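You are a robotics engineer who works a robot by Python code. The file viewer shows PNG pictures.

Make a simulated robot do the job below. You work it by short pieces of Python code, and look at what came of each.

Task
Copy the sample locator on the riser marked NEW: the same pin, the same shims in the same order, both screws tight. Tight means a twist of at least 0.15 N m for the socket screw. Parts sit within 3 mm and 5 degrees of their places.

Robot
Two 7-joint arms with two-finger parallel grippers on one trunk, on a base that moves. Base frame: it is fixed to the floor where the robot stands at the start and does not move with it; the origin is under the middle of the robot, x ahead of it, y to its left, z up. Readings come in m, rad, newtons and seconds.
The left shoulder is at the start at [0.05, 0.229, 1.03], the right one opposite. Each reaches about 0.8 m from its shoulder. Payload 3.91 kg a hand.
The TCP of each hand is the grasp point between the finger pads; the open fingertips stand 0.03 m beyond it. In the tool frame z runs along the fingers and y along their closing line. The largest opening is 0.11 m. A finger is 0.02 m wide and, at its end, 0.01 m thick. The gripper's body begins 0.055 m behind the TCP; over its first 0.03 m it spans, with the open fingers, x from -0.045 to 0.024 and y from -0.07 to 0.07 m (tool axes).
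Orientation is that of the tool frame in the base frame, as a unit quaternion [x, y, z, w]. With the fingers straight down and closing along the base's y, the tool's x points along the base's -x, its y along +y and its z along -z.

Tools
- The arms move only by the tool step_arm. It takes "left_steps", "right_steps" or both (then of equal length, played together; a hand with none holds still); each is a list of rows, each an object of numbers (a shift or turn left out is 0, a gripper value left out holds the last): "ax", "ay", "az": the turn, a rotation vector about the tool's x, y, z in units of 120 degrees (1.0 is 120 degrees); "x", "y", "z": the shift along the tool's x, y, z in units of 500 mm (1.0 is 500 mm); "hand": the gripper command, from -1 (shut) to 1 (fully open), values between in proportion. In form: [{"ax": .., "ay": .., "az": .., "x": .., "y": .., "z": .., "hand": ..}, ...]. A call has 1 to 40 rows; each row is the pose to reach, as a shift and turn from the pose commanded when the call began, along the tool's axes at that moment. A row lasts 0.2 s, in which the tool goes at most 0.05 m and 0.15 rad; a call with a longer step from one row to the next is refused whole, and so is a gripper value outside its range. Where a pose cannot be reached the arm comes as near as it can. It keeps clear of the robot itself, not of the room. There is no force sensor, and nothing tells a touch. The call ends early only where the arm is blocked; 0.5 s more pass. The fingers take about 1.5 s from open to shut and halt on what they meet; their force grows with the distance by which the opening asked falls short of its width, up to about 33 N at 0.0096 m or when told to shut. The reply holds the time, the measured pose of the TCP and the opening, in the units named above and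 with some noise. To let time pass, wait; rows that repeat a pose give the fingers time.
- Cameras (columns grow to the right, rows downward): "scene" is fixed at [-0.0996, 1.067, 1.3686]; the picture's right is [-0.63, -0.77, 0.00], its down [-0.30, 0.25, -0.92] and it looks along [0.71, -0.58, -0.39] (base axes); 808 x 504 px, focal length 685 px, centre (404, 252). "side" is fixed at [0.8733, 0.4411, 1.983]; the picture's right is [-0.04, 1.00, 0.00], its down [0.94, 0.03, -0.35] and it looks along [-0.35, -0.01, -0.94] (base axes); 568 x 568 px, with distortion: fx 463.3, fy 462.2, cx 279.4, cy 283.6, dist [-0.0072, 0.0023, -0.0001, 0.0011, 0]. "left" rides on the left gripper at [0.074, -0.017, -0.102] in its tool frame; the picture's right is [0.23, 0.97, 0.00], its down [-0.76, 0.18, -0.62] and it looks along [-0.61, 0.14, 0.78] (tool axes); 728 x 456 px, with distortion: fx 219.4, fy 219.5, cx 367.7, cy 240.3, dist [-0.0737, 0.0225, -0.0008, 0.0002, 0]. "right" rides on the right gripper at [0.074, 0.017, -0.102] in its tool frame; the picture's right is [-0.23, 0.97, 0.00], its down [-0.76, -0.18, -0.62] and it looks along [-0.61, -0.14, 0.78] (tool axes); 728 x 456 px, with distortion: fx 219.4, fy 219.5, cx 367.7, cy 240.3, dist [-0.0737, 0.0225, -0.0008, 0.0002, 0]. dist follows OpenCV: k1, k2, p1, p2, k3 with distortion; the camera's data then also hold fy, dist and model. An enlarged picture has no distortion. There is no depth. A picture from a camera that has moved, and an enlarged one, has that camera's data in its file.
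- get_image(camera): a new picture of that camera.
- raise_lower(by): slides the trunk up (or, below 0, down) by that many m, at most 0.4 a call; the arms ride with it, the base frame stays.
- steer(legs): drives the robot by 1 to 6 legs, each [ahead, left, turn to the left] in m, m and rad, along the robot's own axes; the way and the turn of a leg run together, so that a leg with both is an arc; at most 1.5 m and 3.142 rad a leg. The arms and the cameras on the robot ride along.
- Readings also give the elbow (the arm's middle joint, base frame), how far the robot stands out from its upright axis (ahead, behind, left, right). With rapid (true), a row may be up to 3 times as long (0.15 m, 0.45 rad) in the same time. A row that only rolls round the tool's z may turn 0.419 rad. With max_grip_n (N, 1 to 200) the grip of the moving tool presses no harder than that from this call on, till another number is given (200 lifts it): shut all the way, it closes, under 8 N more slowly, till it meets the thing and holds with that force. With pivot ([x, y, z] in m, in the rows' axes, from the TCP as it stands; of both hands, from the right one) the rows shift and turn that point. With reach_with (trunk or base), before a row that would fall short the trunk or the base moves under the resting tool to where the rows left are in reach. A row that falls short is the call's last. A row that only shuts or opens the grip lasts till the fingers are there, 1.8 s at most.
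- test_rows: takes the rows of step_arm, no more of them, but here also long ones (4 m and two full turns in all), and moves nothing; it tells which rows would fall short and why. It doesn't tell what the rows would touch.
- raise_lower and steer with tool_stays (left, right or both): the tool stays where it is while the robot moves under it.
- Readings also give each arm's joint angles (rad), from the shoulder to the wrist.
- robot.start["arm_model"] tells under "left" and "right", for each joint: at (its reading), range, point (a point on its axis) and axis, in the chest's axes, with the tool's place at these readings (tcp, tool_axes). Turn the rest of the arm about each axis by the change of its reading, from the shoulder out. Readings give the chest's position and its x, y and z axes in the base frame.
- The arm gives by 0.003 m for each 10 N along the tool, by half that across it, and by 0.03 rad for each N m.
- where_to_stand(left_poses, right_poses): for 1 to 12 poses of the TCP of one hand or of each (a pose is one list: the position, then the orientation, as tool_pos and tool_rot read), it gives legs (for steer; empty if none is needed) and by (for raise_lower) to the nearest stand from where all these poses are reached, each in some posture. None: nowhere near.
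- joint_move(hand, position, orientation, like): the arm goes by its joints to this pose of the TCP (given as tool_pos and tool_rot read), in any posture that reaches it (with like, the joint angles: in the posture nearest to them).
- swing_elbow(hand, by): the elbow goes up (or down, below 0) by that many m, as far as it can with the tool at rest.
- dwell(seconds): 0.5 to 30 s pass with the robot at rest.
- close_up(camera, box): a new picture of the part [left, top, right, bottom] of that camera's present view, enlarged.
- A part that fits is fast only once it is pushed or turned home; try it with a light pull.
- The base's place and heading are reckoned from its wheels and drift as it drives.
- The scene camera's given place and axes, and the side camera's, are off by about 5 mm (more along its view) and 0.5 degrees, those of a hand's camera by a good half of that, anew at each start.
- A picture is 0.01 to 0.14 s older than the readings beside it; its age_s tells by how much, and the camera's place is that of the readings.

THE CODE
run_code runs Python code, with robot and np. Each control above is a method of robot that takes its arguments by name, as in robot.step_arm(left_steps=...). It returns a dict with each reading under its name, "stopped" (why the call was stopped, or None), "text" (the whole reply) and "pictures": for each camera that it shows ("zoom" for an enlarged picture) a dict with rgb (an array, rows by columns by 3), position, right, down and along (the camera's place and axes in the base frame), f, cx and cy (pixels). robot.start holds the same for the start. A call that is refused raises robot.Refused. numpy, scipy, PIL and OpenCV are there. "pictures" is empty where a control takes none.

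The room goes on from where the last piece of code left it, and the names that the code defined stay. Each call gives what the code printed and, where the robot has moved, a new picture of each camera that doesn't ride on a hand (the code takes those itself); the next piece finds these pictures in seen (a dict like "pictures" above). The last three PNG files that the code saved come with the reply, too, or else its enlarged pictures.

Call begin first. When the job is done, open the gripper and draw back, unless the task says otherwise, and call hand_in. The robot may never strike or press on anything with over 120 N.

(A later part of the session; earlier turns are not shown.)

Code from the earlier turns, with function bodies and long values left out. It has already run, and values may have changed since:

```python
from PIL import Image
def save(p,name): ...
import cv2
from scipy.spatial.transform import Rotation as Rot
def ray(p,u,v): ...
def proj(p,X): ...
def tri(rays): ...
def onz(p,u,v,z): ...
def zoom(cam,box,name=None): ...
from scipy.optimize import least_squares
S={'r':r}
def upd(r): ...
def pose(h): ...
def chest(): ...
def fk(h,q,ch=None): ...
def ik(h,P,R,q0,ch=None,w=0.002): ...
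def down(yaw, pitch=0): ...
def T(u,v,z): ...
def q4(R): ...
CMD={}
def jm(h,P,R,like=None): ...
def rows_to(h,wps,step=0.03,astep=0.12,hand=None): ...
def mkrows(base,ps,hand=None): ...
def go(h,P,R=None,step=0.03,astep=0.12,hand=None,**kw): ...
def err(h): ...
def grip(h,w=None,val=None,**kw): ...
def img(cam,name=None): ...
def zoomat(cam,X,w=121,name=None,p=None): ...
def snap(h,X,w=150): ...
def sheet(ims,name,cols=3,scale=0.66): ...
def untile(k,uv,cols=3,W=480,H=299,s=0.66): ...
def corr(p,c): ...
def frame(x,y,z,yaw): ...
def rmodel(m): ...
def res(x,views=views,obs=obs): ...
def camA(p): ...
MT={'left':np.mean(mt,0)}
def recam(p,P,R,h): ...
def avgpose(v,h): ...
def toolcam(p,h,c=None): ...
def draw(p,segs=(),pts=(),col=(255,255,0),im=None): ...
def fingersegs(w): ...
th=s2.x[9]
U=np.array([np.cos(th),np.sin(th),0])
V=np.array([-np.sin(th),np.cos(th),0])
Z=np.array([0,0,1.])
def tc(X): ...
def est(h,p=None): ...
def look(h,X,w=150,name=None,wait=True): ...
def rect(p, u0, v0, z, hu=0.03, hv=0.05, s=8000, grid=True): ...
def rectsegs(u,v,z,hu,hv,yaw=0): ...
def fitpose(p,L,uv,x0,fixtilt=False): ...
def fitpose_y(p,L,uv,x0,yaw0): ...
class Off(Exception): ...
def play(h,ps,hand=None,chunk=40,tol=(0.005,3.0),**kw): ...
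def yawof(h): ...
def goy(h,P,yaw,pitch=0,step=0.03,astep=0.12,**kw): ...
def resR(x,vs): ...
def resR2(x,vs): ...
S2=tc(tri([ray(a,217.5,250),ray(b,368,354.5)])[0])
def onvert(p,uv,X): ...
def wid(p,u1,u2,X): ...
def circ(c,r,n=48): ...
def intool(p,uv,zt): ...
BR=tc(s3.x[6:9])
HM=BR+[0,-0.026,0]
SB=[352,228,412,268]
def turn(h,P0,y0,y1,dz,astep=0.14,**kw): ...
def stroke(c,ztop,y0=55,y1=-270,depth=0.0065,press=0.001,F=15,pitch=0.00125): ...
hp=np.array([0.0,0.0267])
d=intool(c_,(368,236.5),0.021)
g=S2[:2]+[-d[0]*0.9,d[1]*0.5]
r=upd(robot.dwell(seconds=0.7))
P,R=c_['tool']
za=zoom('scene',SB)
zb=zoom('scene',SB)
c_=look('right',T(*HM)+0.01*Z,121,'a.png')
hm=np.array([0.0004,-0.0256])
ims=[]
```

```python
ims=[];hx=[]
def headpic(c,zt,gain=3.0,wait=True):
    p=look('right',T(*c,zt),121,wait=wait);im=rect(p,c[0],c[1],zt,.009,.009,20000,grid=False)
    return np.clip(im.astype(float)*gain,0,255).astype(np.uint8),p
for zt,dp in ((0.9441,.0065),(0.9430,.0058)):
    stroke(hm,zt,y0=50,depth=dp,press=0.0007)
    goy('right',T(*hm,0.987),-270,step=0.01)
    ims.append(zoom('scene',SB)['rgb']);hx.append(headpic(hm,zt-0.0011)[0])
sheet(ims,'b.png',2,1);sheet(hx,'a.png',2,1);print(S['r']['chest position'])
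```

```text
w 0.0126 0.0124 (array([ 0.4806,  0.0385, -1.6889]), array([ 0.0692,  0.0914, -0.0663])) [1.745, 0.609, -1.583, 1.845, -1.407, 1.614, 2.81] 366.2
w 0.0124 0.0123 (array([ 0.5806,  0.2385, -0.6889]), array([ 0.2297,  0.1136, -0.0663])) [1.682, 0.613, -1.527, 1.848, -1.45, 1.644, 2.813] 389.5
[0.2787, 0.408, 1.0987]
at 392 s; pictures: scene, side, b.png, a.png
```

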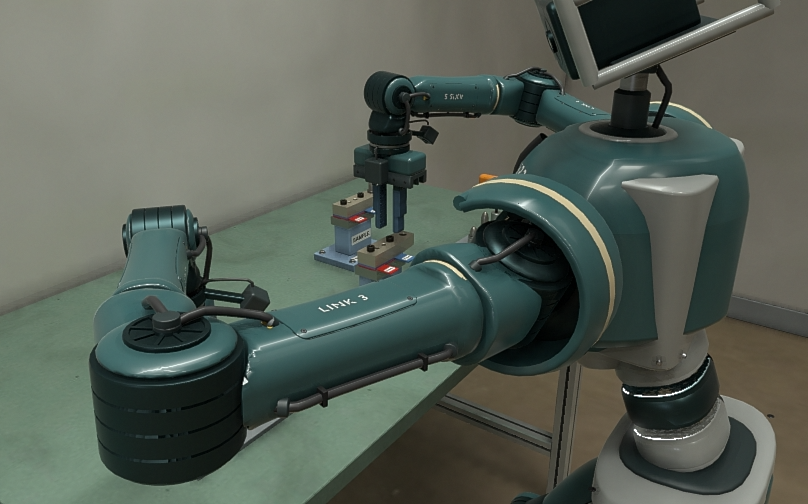

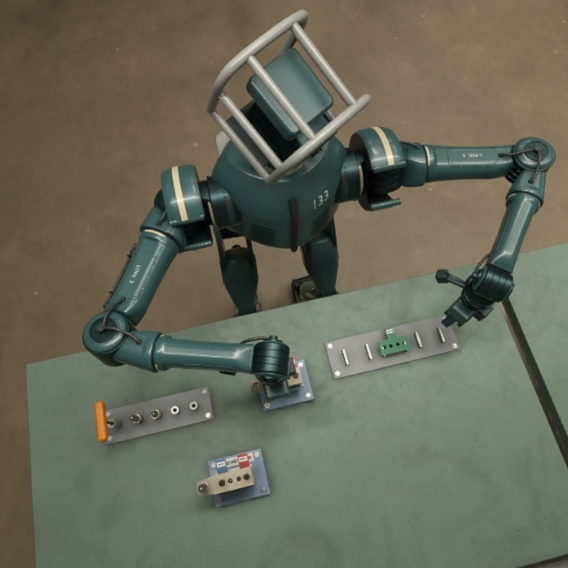

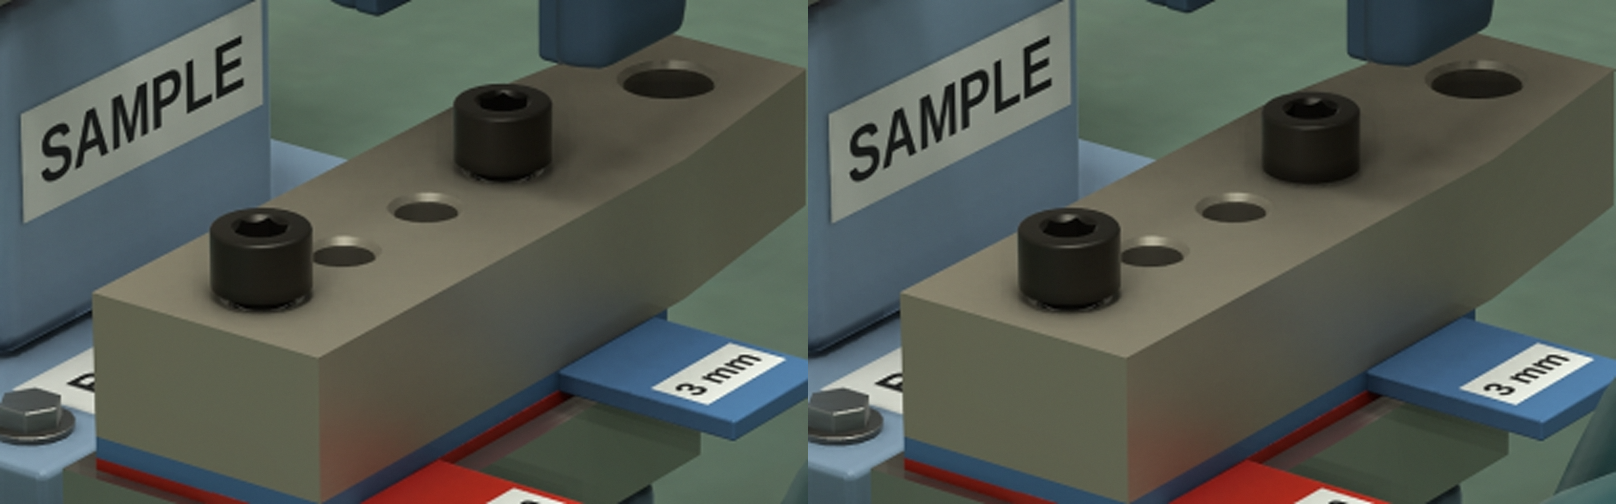

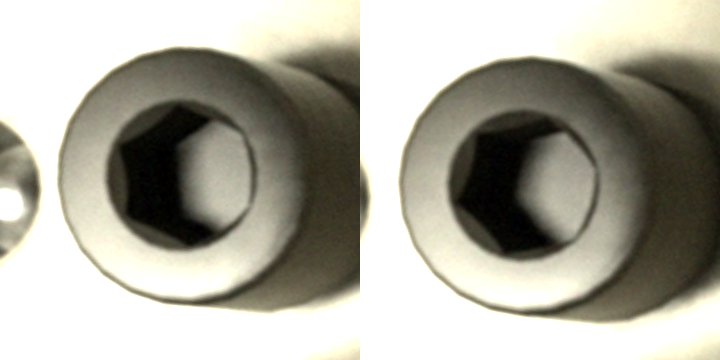

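```python
def toolpic(zt,gain=3.5,half=0.009,wait=True):
    # head top seen from above in table axes, centred on the tool axis
    P,R=CMD['right'];c=tc(P)
    p=look('right',T(c[0],c[1],zt),121,wait=wait);c=tc(p['tool'][0]);im=rect(p,c[0],c[1],zt,half,half,18000,grid=False)
    im=im.astype(float);k=im[80:240,80:240].mean()
    return np.clip(im*90/k,0,255).astype(np.uint8)
zt=0.9419;zg=zt-0.0058+0.03
goy('right',T(*hm,0.987),50,astep=0.149);goy('right',T(*hm,zg),50,step=0.005)
print(grip('right',val=-1,max_grip_n=15))
hx=[toolpic(zt)];y=50;zz=zg-0.0005
for k in range(7):
    turn('right',T(*hm,zz),y,y-45,-0.0001);y-=45;zz-=0.0001
    hx.append(toolpic(zt));print(y,err('right')[1],S['r']['right_grip_width'])
grip('right',0.024)
goy('right',T(*hm,0.987),y,step=0.01)
sheet(hx,'a.png',4,1);zoom('scene',SB,'b.png');
```

```text
0.012
5 [0.2049 0.154  0.2253] 0.012
-40 [ 0.2001 -0.1602 -0.2392] 0.012
-85 [0.0651 0.0943 0.1822] 0.0127
-130 [ 0.2208 -0.1304  0.0683] 0.0118
-175 [ 0.      0.     -0.1336] 0.0122
-220 [ 0.112  -0.0241 -0.103 ] 0.0118
-265 [ 0.2538 -0.0359 -0.1366] 0.0125
at 420 s; pictures: scene, side, a.png, b.png
```

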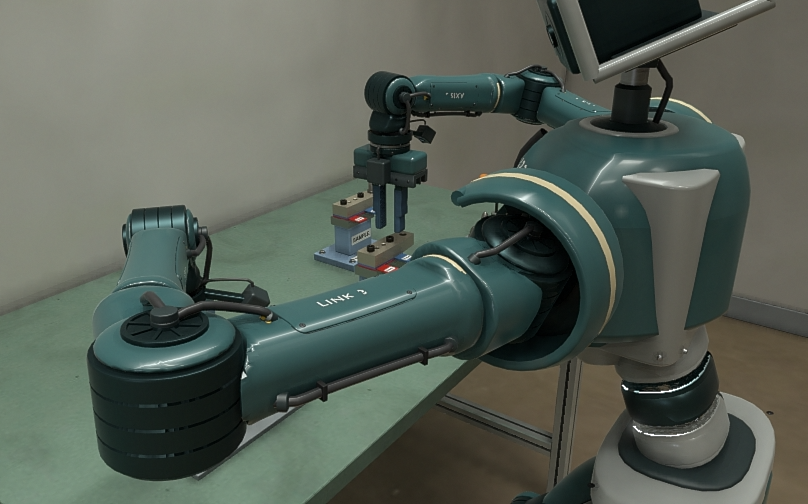

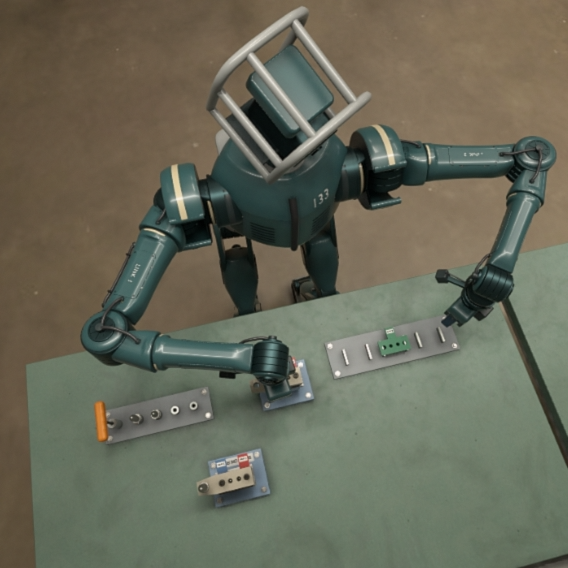

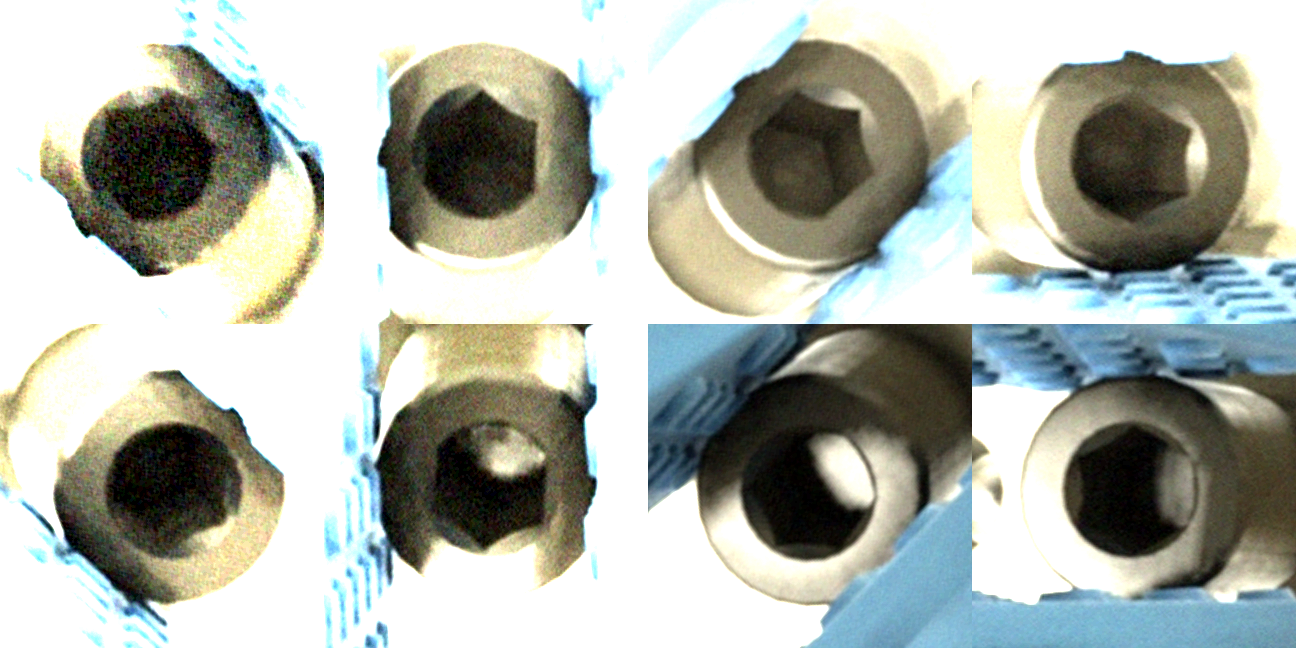

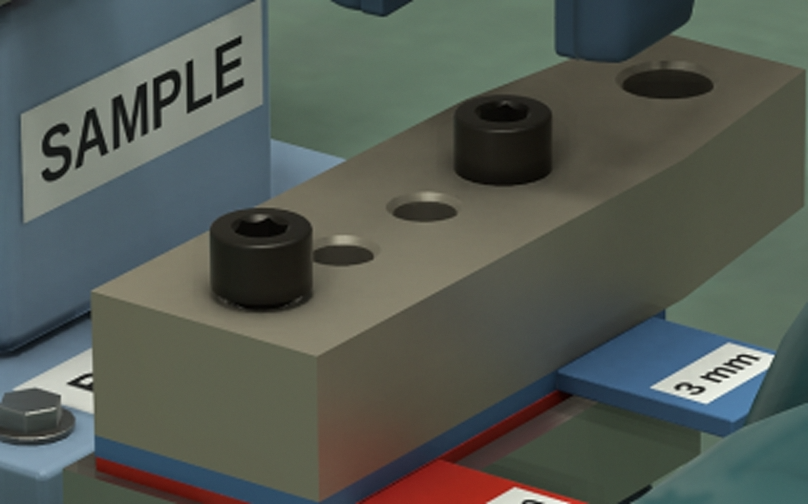

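```python
goy('right',T(*hp,1.02),-265)
print(S['r']['chest position'])
r=upd(robot.raise_lower(by=-0.025,tool_stays='both'));print(r['stopped'],r['chest position'],err('right'),err('left'))
for h in ('left','right'):
    r=jm(h,*CMD[h],S['r'][h+'_joint angles']);print(err(h))
ims=[];hx=[]
goy('right',T(*hp,0.987),-265)
stroke(hp,0.9429,y0=50,depth=0.0058,press=0.0007)
goy('right',T(*hp,0.987),-270,step=0.01)
ims.append(zoom('scene',SB)['rgb']);hx.append(toolpic(0.9418))
stroke(hp,0.9418,y0=50,depth=0.0058,press=0.0005,pitch=0.0005)
goy('right',T(*hp,0.987),-270,step=0.01)
ims.append(zoom('scene',SB)['rgb']);hx.append(toolpic(0.9415))
sheet(ims,'b.png',2,1);sheet(hx,'a.png',2,1);print(S['r']['chest position'])
```

```text
[0.2792, 0.4067, 1.1045]
None [0.2794, 0.4069, 1.0805] (array([-0.235 ,  0.2116,  1.5   ]), array([ 0.0943, -0.0651, -0.1366])) (array([-0.7779,  0.3257,  0.4   ]), array([-0.2557,  0.0165,  0.1472]))
(array([-0.5779,  0.2257,  0.    ]), array([-0.2557,  0.0165,  0.1472]))
(array([0.665 , 1.7116, 0.1   ]), array([ 0.2538, -0.0359, -0.1366]))
w 0.0121 0.0121 (array([0.765 , 0.3116, 1.3111]), array([-0.0247, -0.4123, -0.4786])) [1.887, 0.442, -1.712, 1.759, -1.297, 1.517, 2.868] 446.1
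w 0.0124 0.0121 (array([-0.335 , -0.5884, -0.2556]), array([0.1605, 0.0222, 0.0942])) [1.916, 0.438, -1.751, 1.756, -1.267, 1.485, 2.847] 469.6
[0.2793, 0.4073, 1.0793]
at 472 s; pictures: scene, side, b.png, a.png
```

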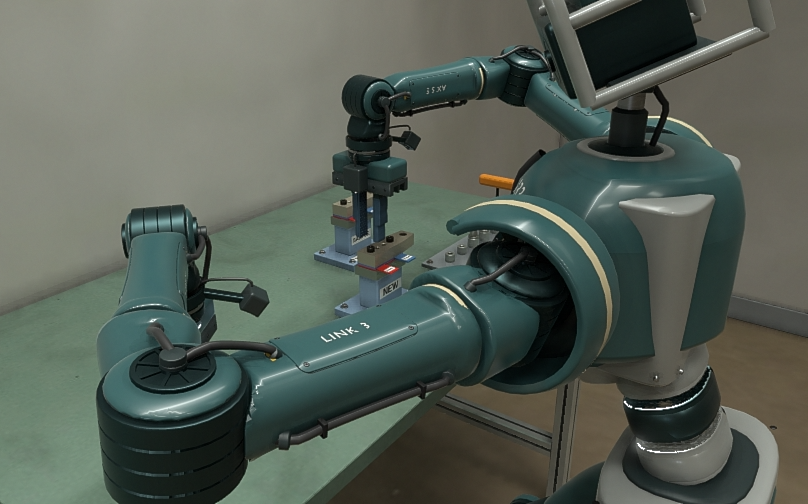

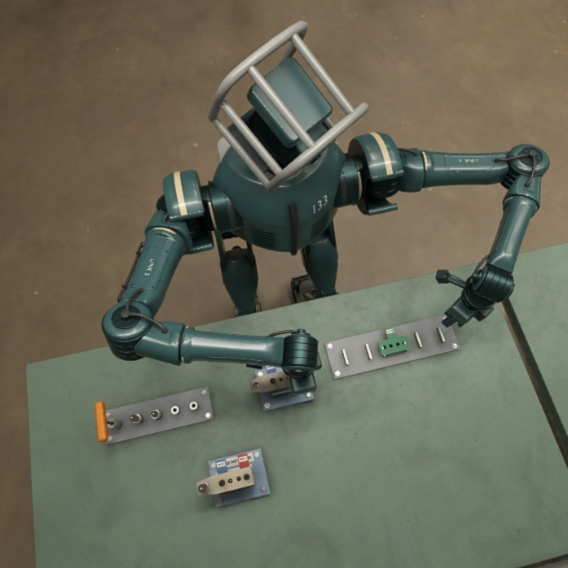

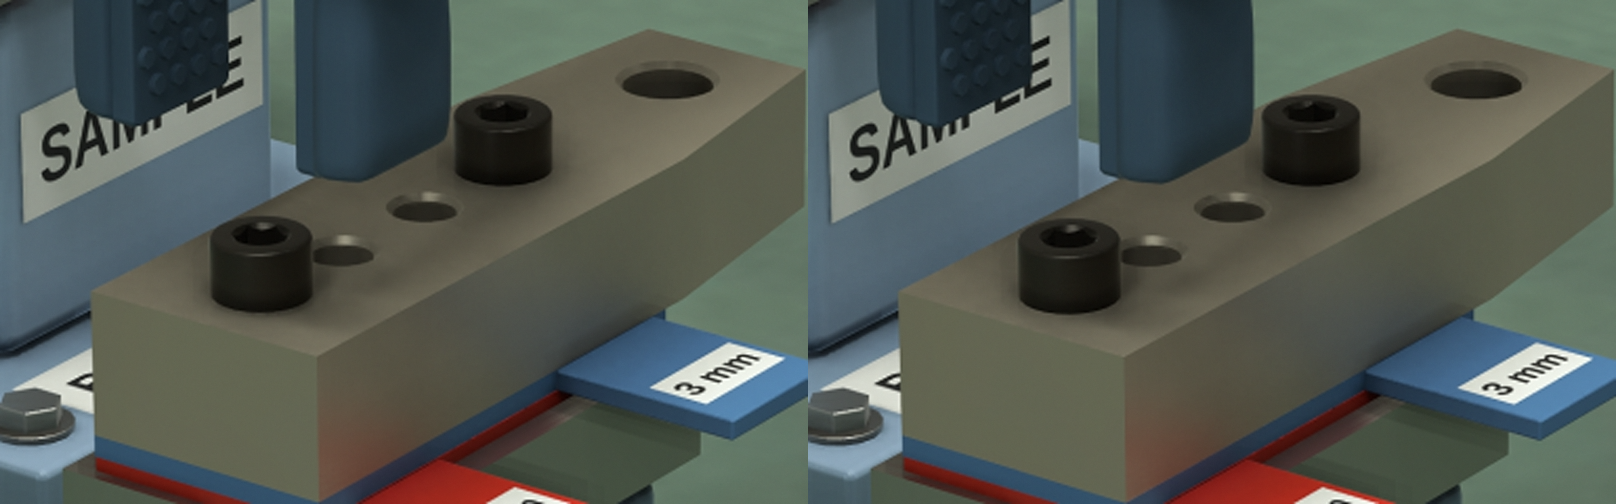

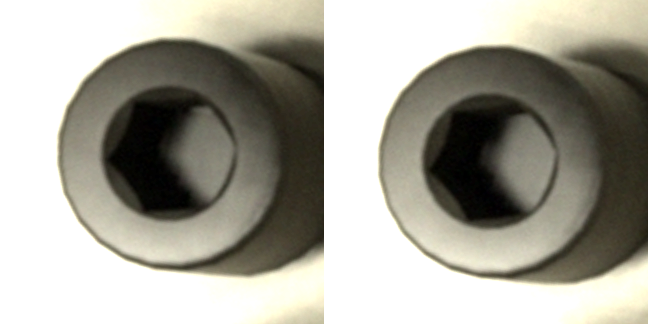

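```python
ZH=0.9415
def hexpic(c,k=90):
    p=look('right',T(*c,ZH),121);im=rect(p,c[0],c[1],ZH,.008,.008,30000,grid=False).astype(float)
    im=cv2.GaussianBlur(im,(0,0),1.5)
    return np.clip(im*k/im[140:340,140:340].mean(),0,255).astype(np.uint8),p
h1,p1=hexpic(hp)
goy('right',T(*hm,0.987),-270)
h2,p2=hexpic(hm)
sheet([h1,h2],'a.png',2,1)
goy('right',T(*hm,1.03),-270)
goy('right',T(0,-0.15,1.03),-90,astep=0.149)
r=goy('right',T(0,-0.39,1.03),-90);print(r['right_joint angles'])
b=look('right',T(0,-0.407,0.93),170,'b.png')
r=goy('right',T(0,-0.39,1.03),-20);print(r['right_joint angles'])
a=look('right',T(0,-0.407,0.93),170,'c.png')
```

```text
[1.768, 1.281, -1.379, 1.494, -1.539, 1.955, -1.347]
[1.836, 1.29, -1.463, 1.504, -1.517, 1.937, -2.564]
at 485 s; pictures: scene, side, a.png, b.png, c.png
```

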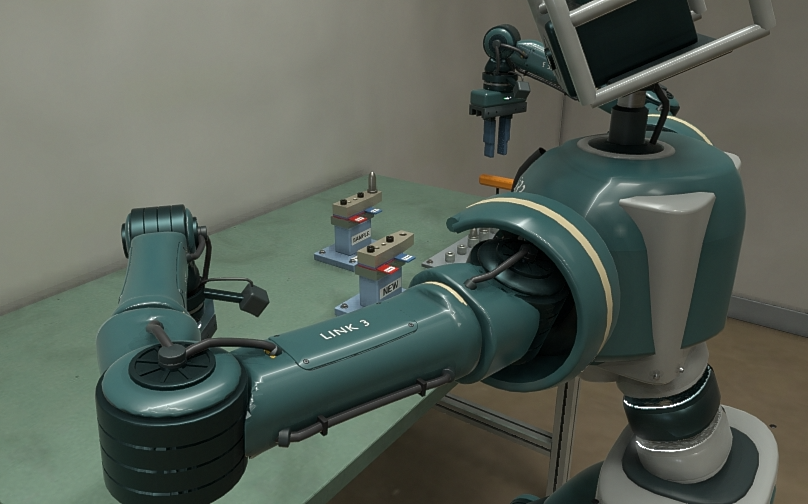

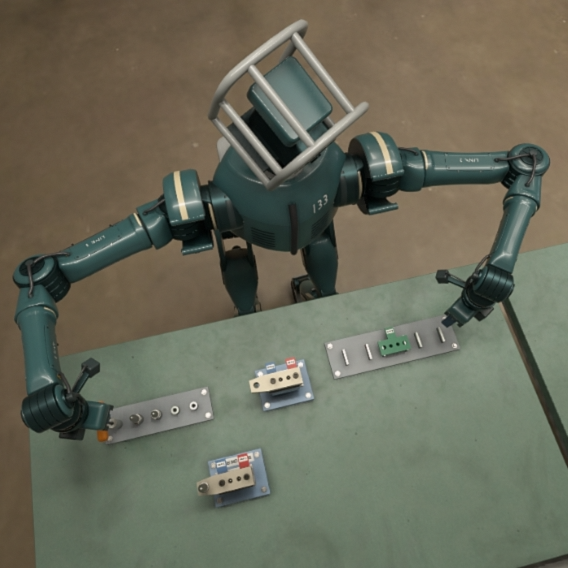

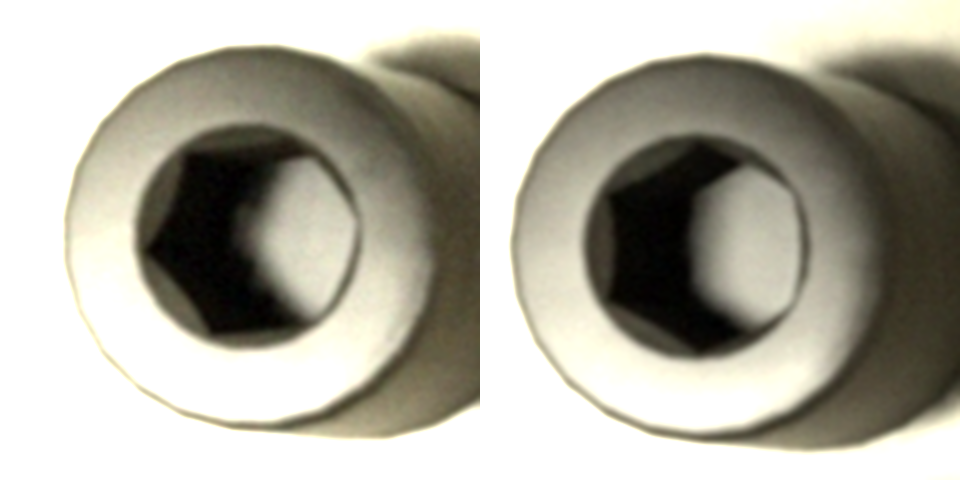

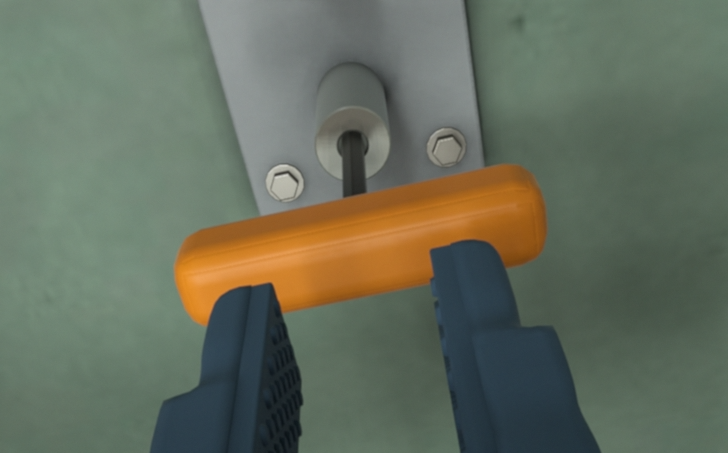

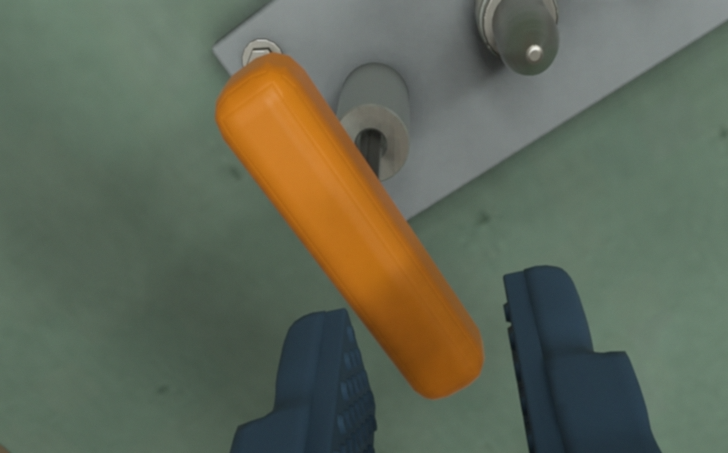

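```python
KH=tc(tri([ray(b,352,143),ray(a,370,143)])[0]);print('holder top',KH*1000,tri([ray(b,352,143),ray(a,370,143)])[1])
def omask(p):
    im=p['rgb'].astype(int);return ((im[...,0]-im[...,2]>60)&(im[...,0]>im[...,1]+25))
def contour(p):
    m=omask(p).astype(np.uint8);m=cv2.morphologyEx(m,cv2.MORPH_OPEN,np.ones((3,3),np.uint8))
    cs=cv2.findContours(m,cv2.RETR_EXTERNAL,cv2.CHAIN_APPROX_NONE)[0];pts=np.vstack([c[:,0] for c in cs if len(c)>40])
    im=p['rgb'].astype(int);blue=((im[...,2]>im[...,0]+12)&(im[...,2]>im[...,1]+3)&(im.sum(2)<270)).astype(np.uint8)
    blue=cv2.dilate(cv2.morphologyEx(blue,cv2.MORPH_OPEN,np.ones((3,3),np.uint8)),np.ones((11,11),np.uint8))
    H,W=m.shape
    ok=(blue[pts[:,1],pts[:,0]]==0)&(pts[:,0]>2)&(pts[:,1]>2)&(pts[:,0]<W-3)&(pts[:,1]<H-3)
    return pts[ok][::4].astype(float)
from scipy.spatial import ConvexHull
def sil_res(p,pts,x,dims):
    # rounded box: distance of each ray from the inner box minus the radius
    R=Rot.from_euler('z',th+x[5]).as_matrix()@Rot.from_rotvec([x[3],x[4],0]).as_matrix();c=T(*x[:3])
    hx_,hy,hz,rr=dims
    cor=np.array([[i*(hx_-rr),j*(hy-rr),k*(hz-rr)] for i in(-1,1) for j in(-1,1) for k in(-1,1)])@R.T+c
    A=np.array([p['right'],p['down'],p['along']])
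    q=proj(p,cor);hull=q[ConvexHull(q).vertices];ho=cor[ConvexHull(q).vertices]
    out=[]
    d=np.stack([(pts[:,0]-p['cx'])/p['f'],(pts[:,1]-p['cy'])/p['f'],np.ones(len(pts))],1)@A;d/=np.linalg.norm(d,axis=1)[:,None]
    best=np.full(len(pts),9.)
    for i in range(len(ho)):
        a0=ho[i]-p['position'];e=ho[(i+1)%len(ho)]-ho[i]
        ap=a0-(d@a0)[:,None]*d;ep=e-(d@e)[:,None]*d
        t=np.clip(-(ap*ep).sum(1)/(ep*ep).sum(1),0,1)
        best=np.minimum(best,np.linalg.norm(ap+t[:,None]*ep,axis=1))
    return (best-rr)*1000
ca,cb_=contour(a),contour(b)
f=lambda x:np.r_[sil_res(a,ca,x[:6],x[6:]),sil_res(b,cb_,x[:6],x[6:]),x[3:5]*10]
sk=least_squares(f,[0,-0.407,0.935,0,0,0,0.04,0.009,0.009,0.005],x_scale=0.001,loss='soft_l1',f_scale=0.2);print(sk.x*1000,np.sqrt(np.mean(sk.fun**2)))
```

```text
holder top [  -1.6993 -407.2083  869.8841] [0.0005255708173799991, 0.0005255708173798847]
[  -1.6434 -407.4364  936.329   -50.4712   -2.9424    1.9286   42.2355    9.5293   11.8034    6.6108] 0.22864480139147988
at 485 s; pictures: none, as the robot has not moved
```

```python
K=np.array([-0.0016,-0.4073]);
grip('right',0.04)
goy('right',T(*K,1.02),-180,astep=0.149)
goy('right',T(*K,0.985),-180,step=0.012)
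a=look('right',T(*K,0.93),220)
goy('right',T(*K,0.948),-180,step=0.008)
b=look('right',T(*K,0.93),260)
for p in (a,b):
    cc=contour(p)
    f=lambda x:sil_res(p,cc,np.r_[x[0],x[1],sk.x[2],0,0,x[2]],sk.x[6:])
    s_=least_squares(f,[*K,0],x_scale=0.001,loss='soft_l1',f_scale=0.2);print(s_.x*1000,np.sqrt(np.mean(s_.fun**2)),tc(p['tool'][0])*1000)
P,R=b['tool']
Image.fromarray(draw(b,[circ(T(*KH),.011),[P,P+R@[0,0,.08]]]+[[P+R@np.array(x) for x in sg] for sg in fingersegs(0.04)])).save('a.png');save(a,'b.png')
zoom('scene',[465,150,535,215],'c.png');print(S['r']['right_joint angles'])
```

```text
[  -2.7998 -406.2163    6.8109] 0.6773097131710664 [  -1.1703 -407.475   984.5746]
[  -1.4561 -406.5686    0.4553] 2.8037383577785624 [  -1.7602 -407.0496  947.8688]
[1.679, 1.37, -1.51, 1.55, -1.55, 1.737, 0.18]
at 494 s; pictures: scene, side, a.png, b.png, c.png
```

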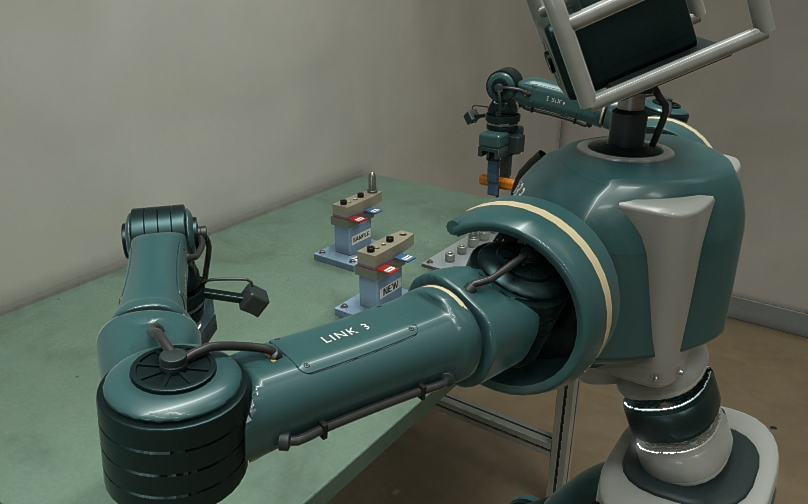

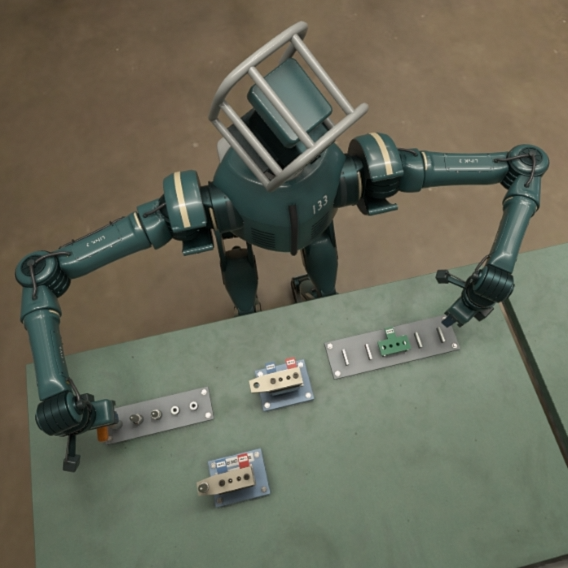

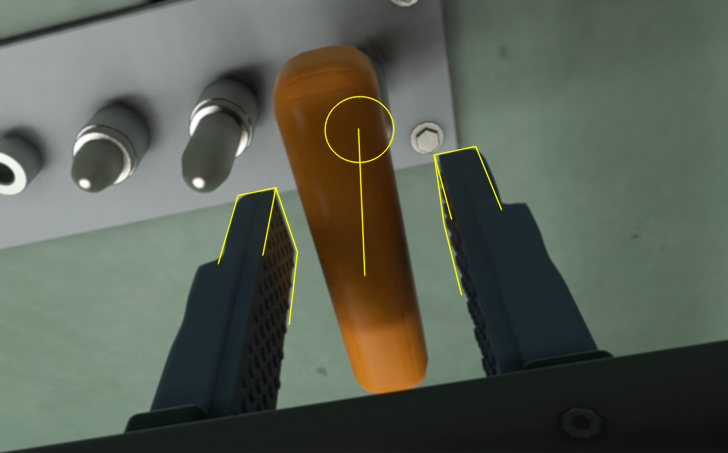

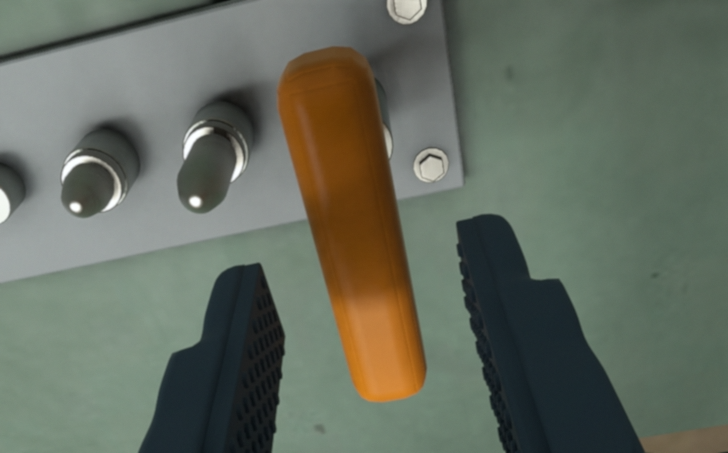

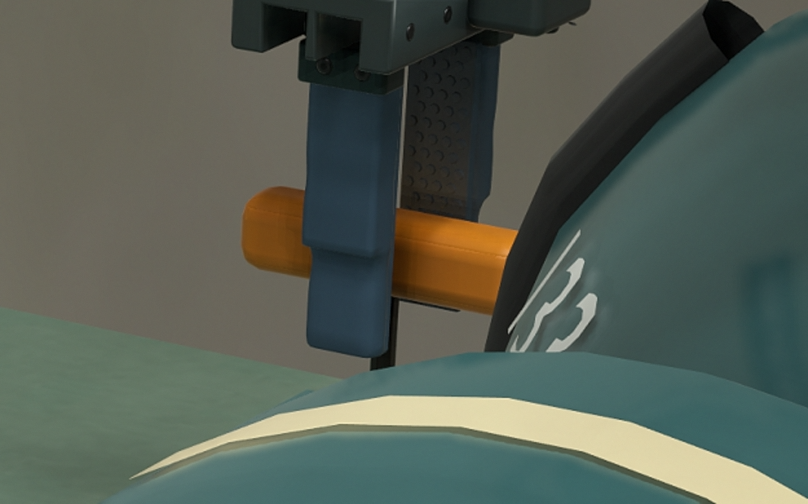

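```python
KG=K+[-0.0004,0.0007]
goy('right',T(*KG,0.948),-180)
print(grip('right',val=-1,max_grip_n=25));r=upd(robot.dwell(seconds=0.7));print(r['right_grip_width'])
kb0=look('right',T(*K,0.93),260,'a.png')
goy('right',T(*KG,1.005),-180,step=0.006)
r=goy('right',T(*KG,1.03),-180,step=0.02);print(r['right_joint angles'])
r=goy('right',T(0,-0.30,1.05),-180);print(r['right_joint angles'])
r=goy('right',T(0,-0.16,1.085),-180);print(r['right_joint angles'],r['right_grip_width'])
zoom('scene',[385,120,485,240],'b.png')
def camto(h,C,yaw,pitch):
    R=down(th+np.radians(yaw),np.radians(pitch));return C-R@MT[h],R
hd=np.radians(-100);Cl=T(-0.26*np.cos(hd),-0.26*np.sin(hd),1.035)
Pl,Rl=camto('left',Cl,260,45);print(tc(Pl))
for q0 in ([1.4,0.7,-1.2,1.6,-1.6,1.6,2.5],[1.2,0.7,-1.0,1.6,-1.8,1.6,2.5],[1.8,0.7,-1.7,1.6,-1.4,1.6,2.5]):
    q,e=ik('left',Pl,Rl,q0);print(q,e,[tc(x) for x in np.array(fk('left',q)[2])[[1,3,5]]])
```

```text
0.0195
0.0195
[1.803, 1.297, -1.408, 1.459, -1.546, 1.962, 0.169]
[1.805, 1.18, -1.361, 1.665, -1.429, 1.983, 0.522]
[2.066, 0.887, -1.592, 1.723, -1.196, 1.876, 0.888] 0.0195
[0.0403 0.1305 1.0152]
[ 1.3099  0.5672 -0.9651  1.6214 -1.2485  1.4502  2.4302] 5.694991903476048e-06 [array([-0.3769,  0.3163,  1.0781]), array([-0.1127,  0.4688,  1.0195]), array([0.0635, 0.2629, 1.1495])]
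[ 1.1989  0.487  -0.7862  1.6213 -1.3693  1.5747  2.4636] 6.11993231717883e-06 [array([-0.3769,  0.3163,  1.0781]), array([-0.1102,  0.4487,  0.9894]), array([0.0635, 0.2629, 1.1495])]
[ 1.576   0.6626 -1.3537  1.6214 -0.9969  1.2296  2.3217] 1.0036929318055847e-05 [array([-0.3769,  0.3163,  1.0781]), array([-0.1204,  0.4915,  1.0839]), array([0.0635, 0.2629, 1.1495])]
at 503 s; pictures: scene, side, a.png, b.png
```

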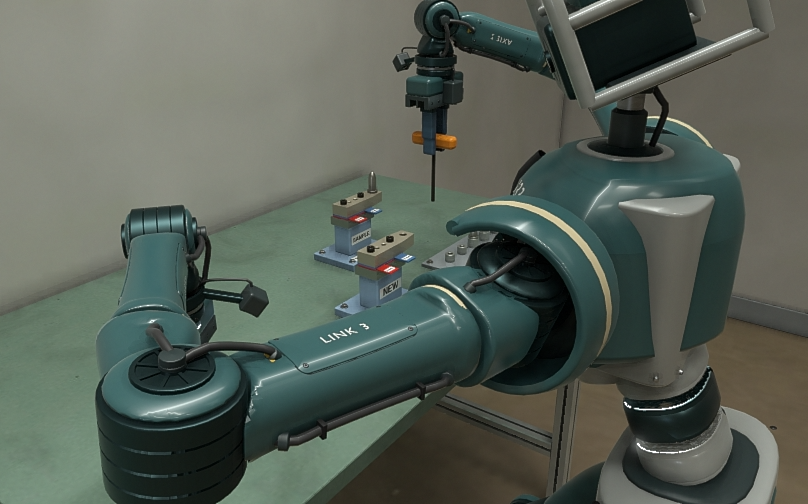

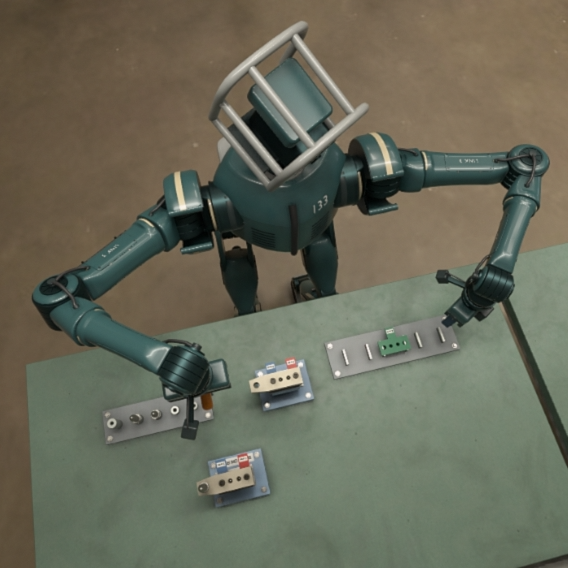

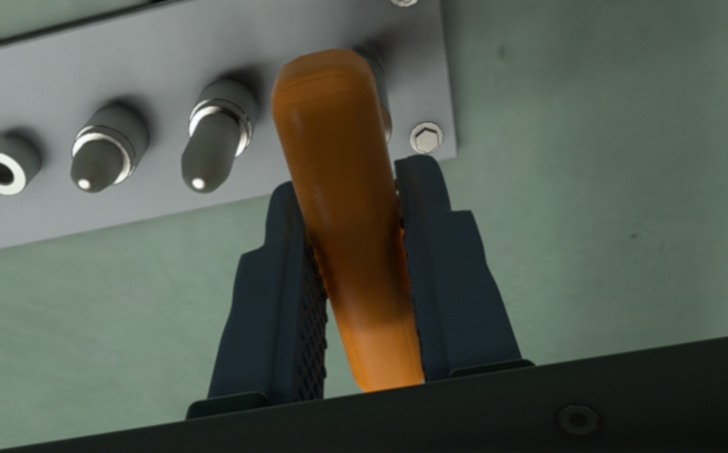

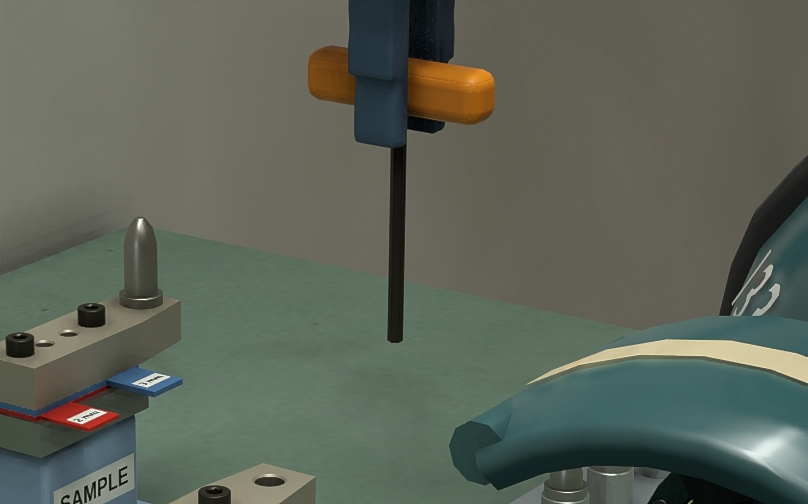

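```python
goy('left',T(-0.04,0.40,1.0),30)
grip('left',0.11)
r=goy('left',T(0.03,0.33,1.0),260);print(r['left_joint angles'])
r=go('left',Pl+0.06*V,Rl);print(r['left_joint angles'],tc(r['left_elbow']))
r=upd(robot.swing_elbow(hand='left',by=1.0-r['left_elbow'][2]));print(r['stopped'],r['left_joint angles'],tc(r['left_elbow']),err('left'))
r=go('left',Pl+0.015*V,Rl);print(r['left_joint angles'],tc(r['left_elbow']))
img('left','a.png');l=look('left',T(0,0,ZH),121,'b.png')
```

```text
[2.157, 0.843, -2.0, 1.747, -1.194, 1.534, 2.211]
[1.859, 0.81, -1.749, 1.635, -0.702, 1.152, 2.061] [-0.1573  0.5265  1.1413]
None [1.196, 0.651, -0.785, 1.637, -1.26, 1.592, 2.36] [-0.1321  0.4925  0.9986] (array([0.1803, 1.9918, 0.199 ]), array([ 0.0557, -0.2899, -0.104 ]))
[1.225, 0.557, -0.838, 1.63, -1.311, 1.541, 2.424] [-0.116   0.4662  0.998 ]
at 518 s; pictures: scene, side, a.png, b.png
```

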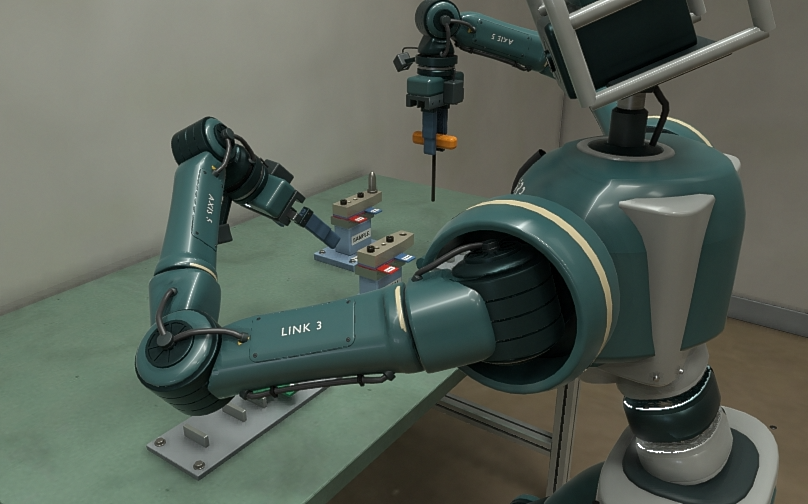

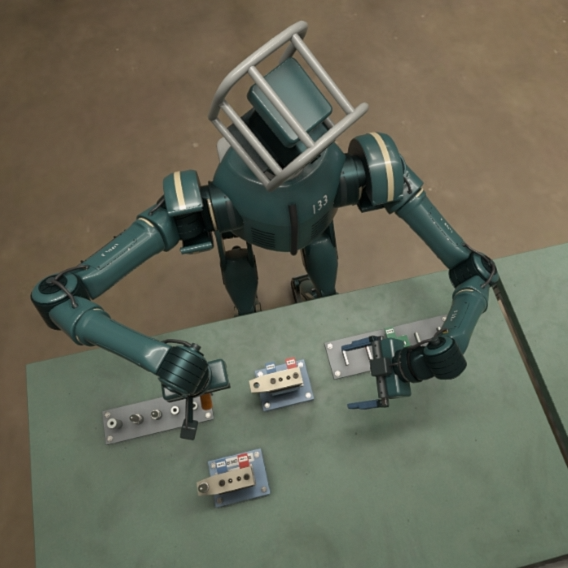

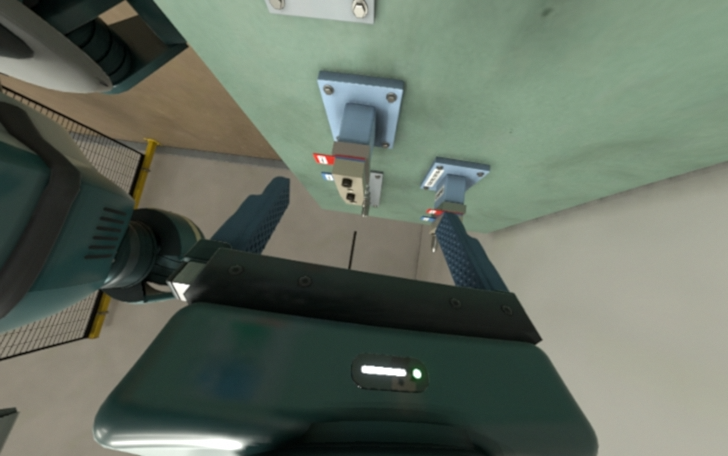

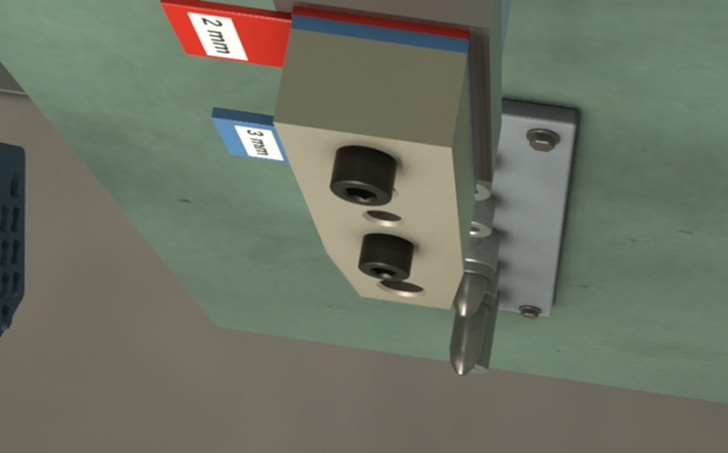

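```python
def upright(p,X,hw=0.014,zlo=-0.012,zhi=0.03,s=14000):
    d=X-p['position'];d[2]=0;d/=np.linalg.norm(d);rt=np.array([d[1],-d[0],0])
    H,W=int(round((zhi-zlo)*s)),int(round(2*hw*s))
    jj,ii=np.meshgrid(np.arange(W),np.arange(H))
    Y=X+((jj-W/2)/s).reshape(-1,1)*rt+(zhi-ii/s).reshape(-1,1)*Z
    Xc=Y-p['position'];dd=Xc@p['along']
    mx=(Xc@p['right']/dd*p['f']+p['cx']).reshape(H,W).astype(np.float32);my=(Xc@p['down']/dd*p['f']+p['cy']).reshape(H,W).astype(np.float32)
    return cv2.remap(p['rgb'],mx,my,cv2.INTER_CUBIC),np.array([rt@U,rt@V])
# shift of the scene camera so that it agrees with the arm's frame at the block
zs=zoom('scene',SB)
Fb=frame(*T(0.0003,0.0005,0.9335),th)
pts=Fb([(.018,.038,0),(-.018,.038,0),(.013,-.079,0),(0,-.065,0),(0,.026,.008),(0,-.026,.008)]);uv=np.array([(91,291),(318,356),(648,30),(667.5,80),(261.5,237),(503.5,113)])
def shifted(p,t): q=dict(p);q['position']=np.array(p['position'])+t;return q
ss=least_squares(lambda t:np.r_[(proj(shifted(zs,t),pts)-uv).ravel(),t*30],np.zeros(3),x_scale=0.001);SCT=ss.x;print(SCT,ss.fun)
def scenez(X,w=70):
    p=shifted(robot.start['pictures']['scene'],SCT);u,v=proj(p,X)[0];h=w*504/808
    return shifted(zoom('scene',[int(u-w/2),int(v-h/2),int(u+w/2),int(v+h/2)]),SCT)
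def gam(im,g=0.6): return (255*(im/255.)**g).astype(np.uint8)
def two(c):
    X=T(*c,ZH);l=look('left',X+0.008*Z,100);s=scenez(X+0.008*Z)
    (a,ra),(b,rb)=upright(l,X),upright(s,X);return a,b,ra,rb
r=goy('right',T(*hm,1.085),-180)
r=goy('right',T(*hm,1.075),-180,step=0.005)
a,b,ra,rb=two(hm);print(ra,rb,r['right_joint angles']);sheet([gam(a),gam(b)],'a.png',2,1)
```

```text
[-0.0152  0.0011 -0.0062] [ 2.0063  0.9561 -1.0284 -0.5575  2.2085  0.6493  1.6272  0.6994 -1.1098 -1.3187 -3.5386 -0.3367 -0.4557  0.0315 -0.1853]
[-0.9889  0.1489] [-0.8066 -0.5912] [2.032, 0.557, -1.574, 1.682, -1.148, 1.758, 1.162]
at 521 s; pictures: scene, side, a.png
```

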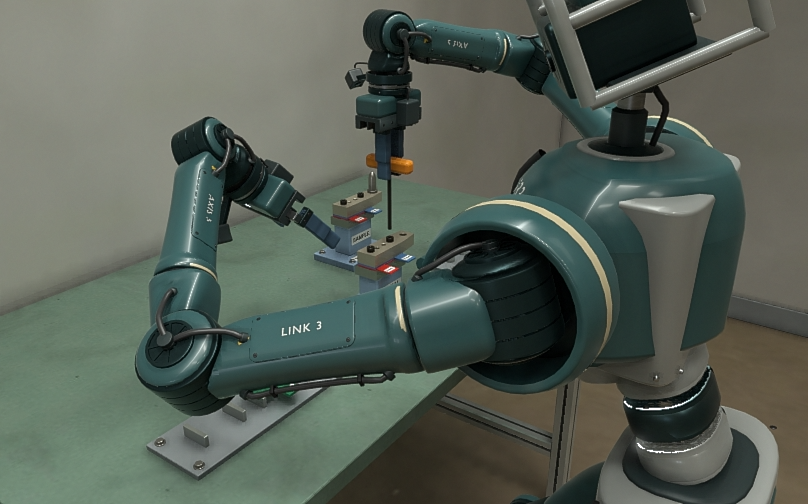

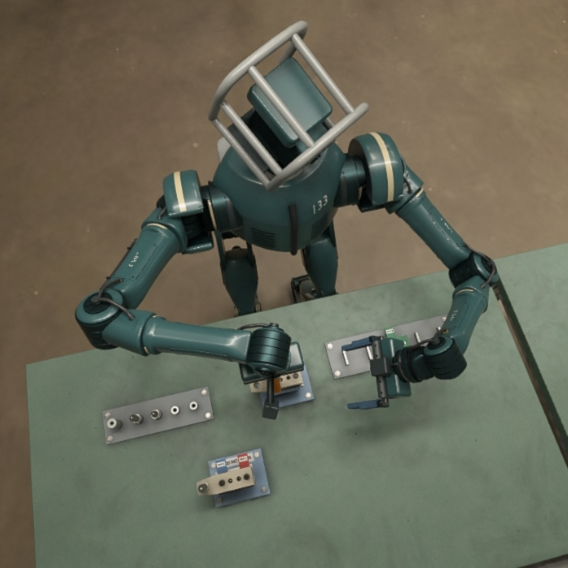

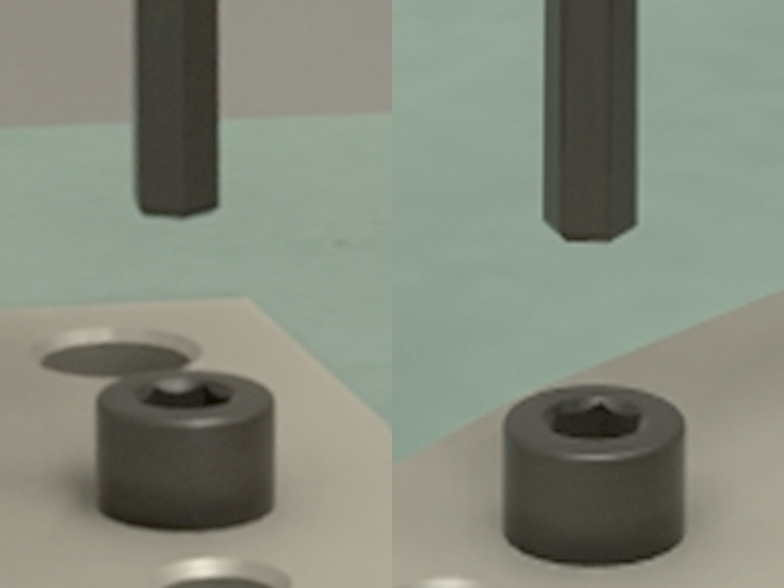

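```python
def edges(im,rows,c0,wexp):
    g=im[rows[0]:rows[1]].astype(float).mean((0,2));g=cv2.GaussianBlur(g.reshape(1,-1),(0,0),1.5)[0];d=np.gradient(g)
    def pk(sig,lo,hi):
        lo=max(1,int(lo));hi=min(len(sig)-1,int(hi));i=lo+np.argmax(sig[lo:hi]);a,b,c=sig[i-1:i+2];return i+0.5*(a-c)/(a-2*b+c)
    return pk(-d,c0-wexp/2-32,c0-wexp/2+32),pk(d,c0+wexp/2-32,c0+wexp/2+32)
def offs(c,ztip,name='a.png'):
    a,b,ra,rb=two(c);out=[];info=[]
    for im,y0 in ((a,393),(b,418)):
        hl,hr=edges(im,(y0+25,y0+75),196,180)
        yk=int(y0-max(ztip,0.002)*14000)
        kl,kr=edges(im,(yk-90,yk-35),(hl+hr)/2,90)
        out.append(((kl+kr)-(hl+hr))/2/14000);info.append(np.round([(hr-hl)/14,(kr-kl)/14],2))
    d=np.linalg.solve(np.array([ra,rb]),out);print('offset mm',np.round(d*1000,2),np.round(np.array(out)*1000,2),info)
    if name: sheet([gam(a),gam(b)],name,2,1)
    return d,a,b
ky=-149.5;kc=hm+[-0.0005,0.0002]
goy('right',T(*kc,1.075),ky)
goy('right',T(*kc,1.0645),ky,step=0.004)
for i in range(4):
    d,a,b=offs(hm,0.003)
    if np.linalg.norm(d)<0.00025 or np.linalg.norm(d)>0.003: break
    kc=kc-0.8*d;goy('right',T(*kc,1.0645),ky)
print(kc)
```

```text
offset mm [0.42 0.44] [-0.35 -0.6 ] [array([12.73,  6.51]), array([12.92,  6.1 ])]
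offset mm [-0.48 -0.12] [0.45 0.45] [array([12.74,  6.49]), array([12.93,  6.13])]
offset mm [0.42 0.53] [-0.34 -0.66] [array([12.74,  6.51]), array([12.92,  6.14])]
offset mm [0.42 0.51] [-0.34 -0.64] [array([12.74,  6.51]), array([12.92,  6.14])]
[-0.0007 -0.0265]
at 527 s; pictures: scene, side, a.png
```

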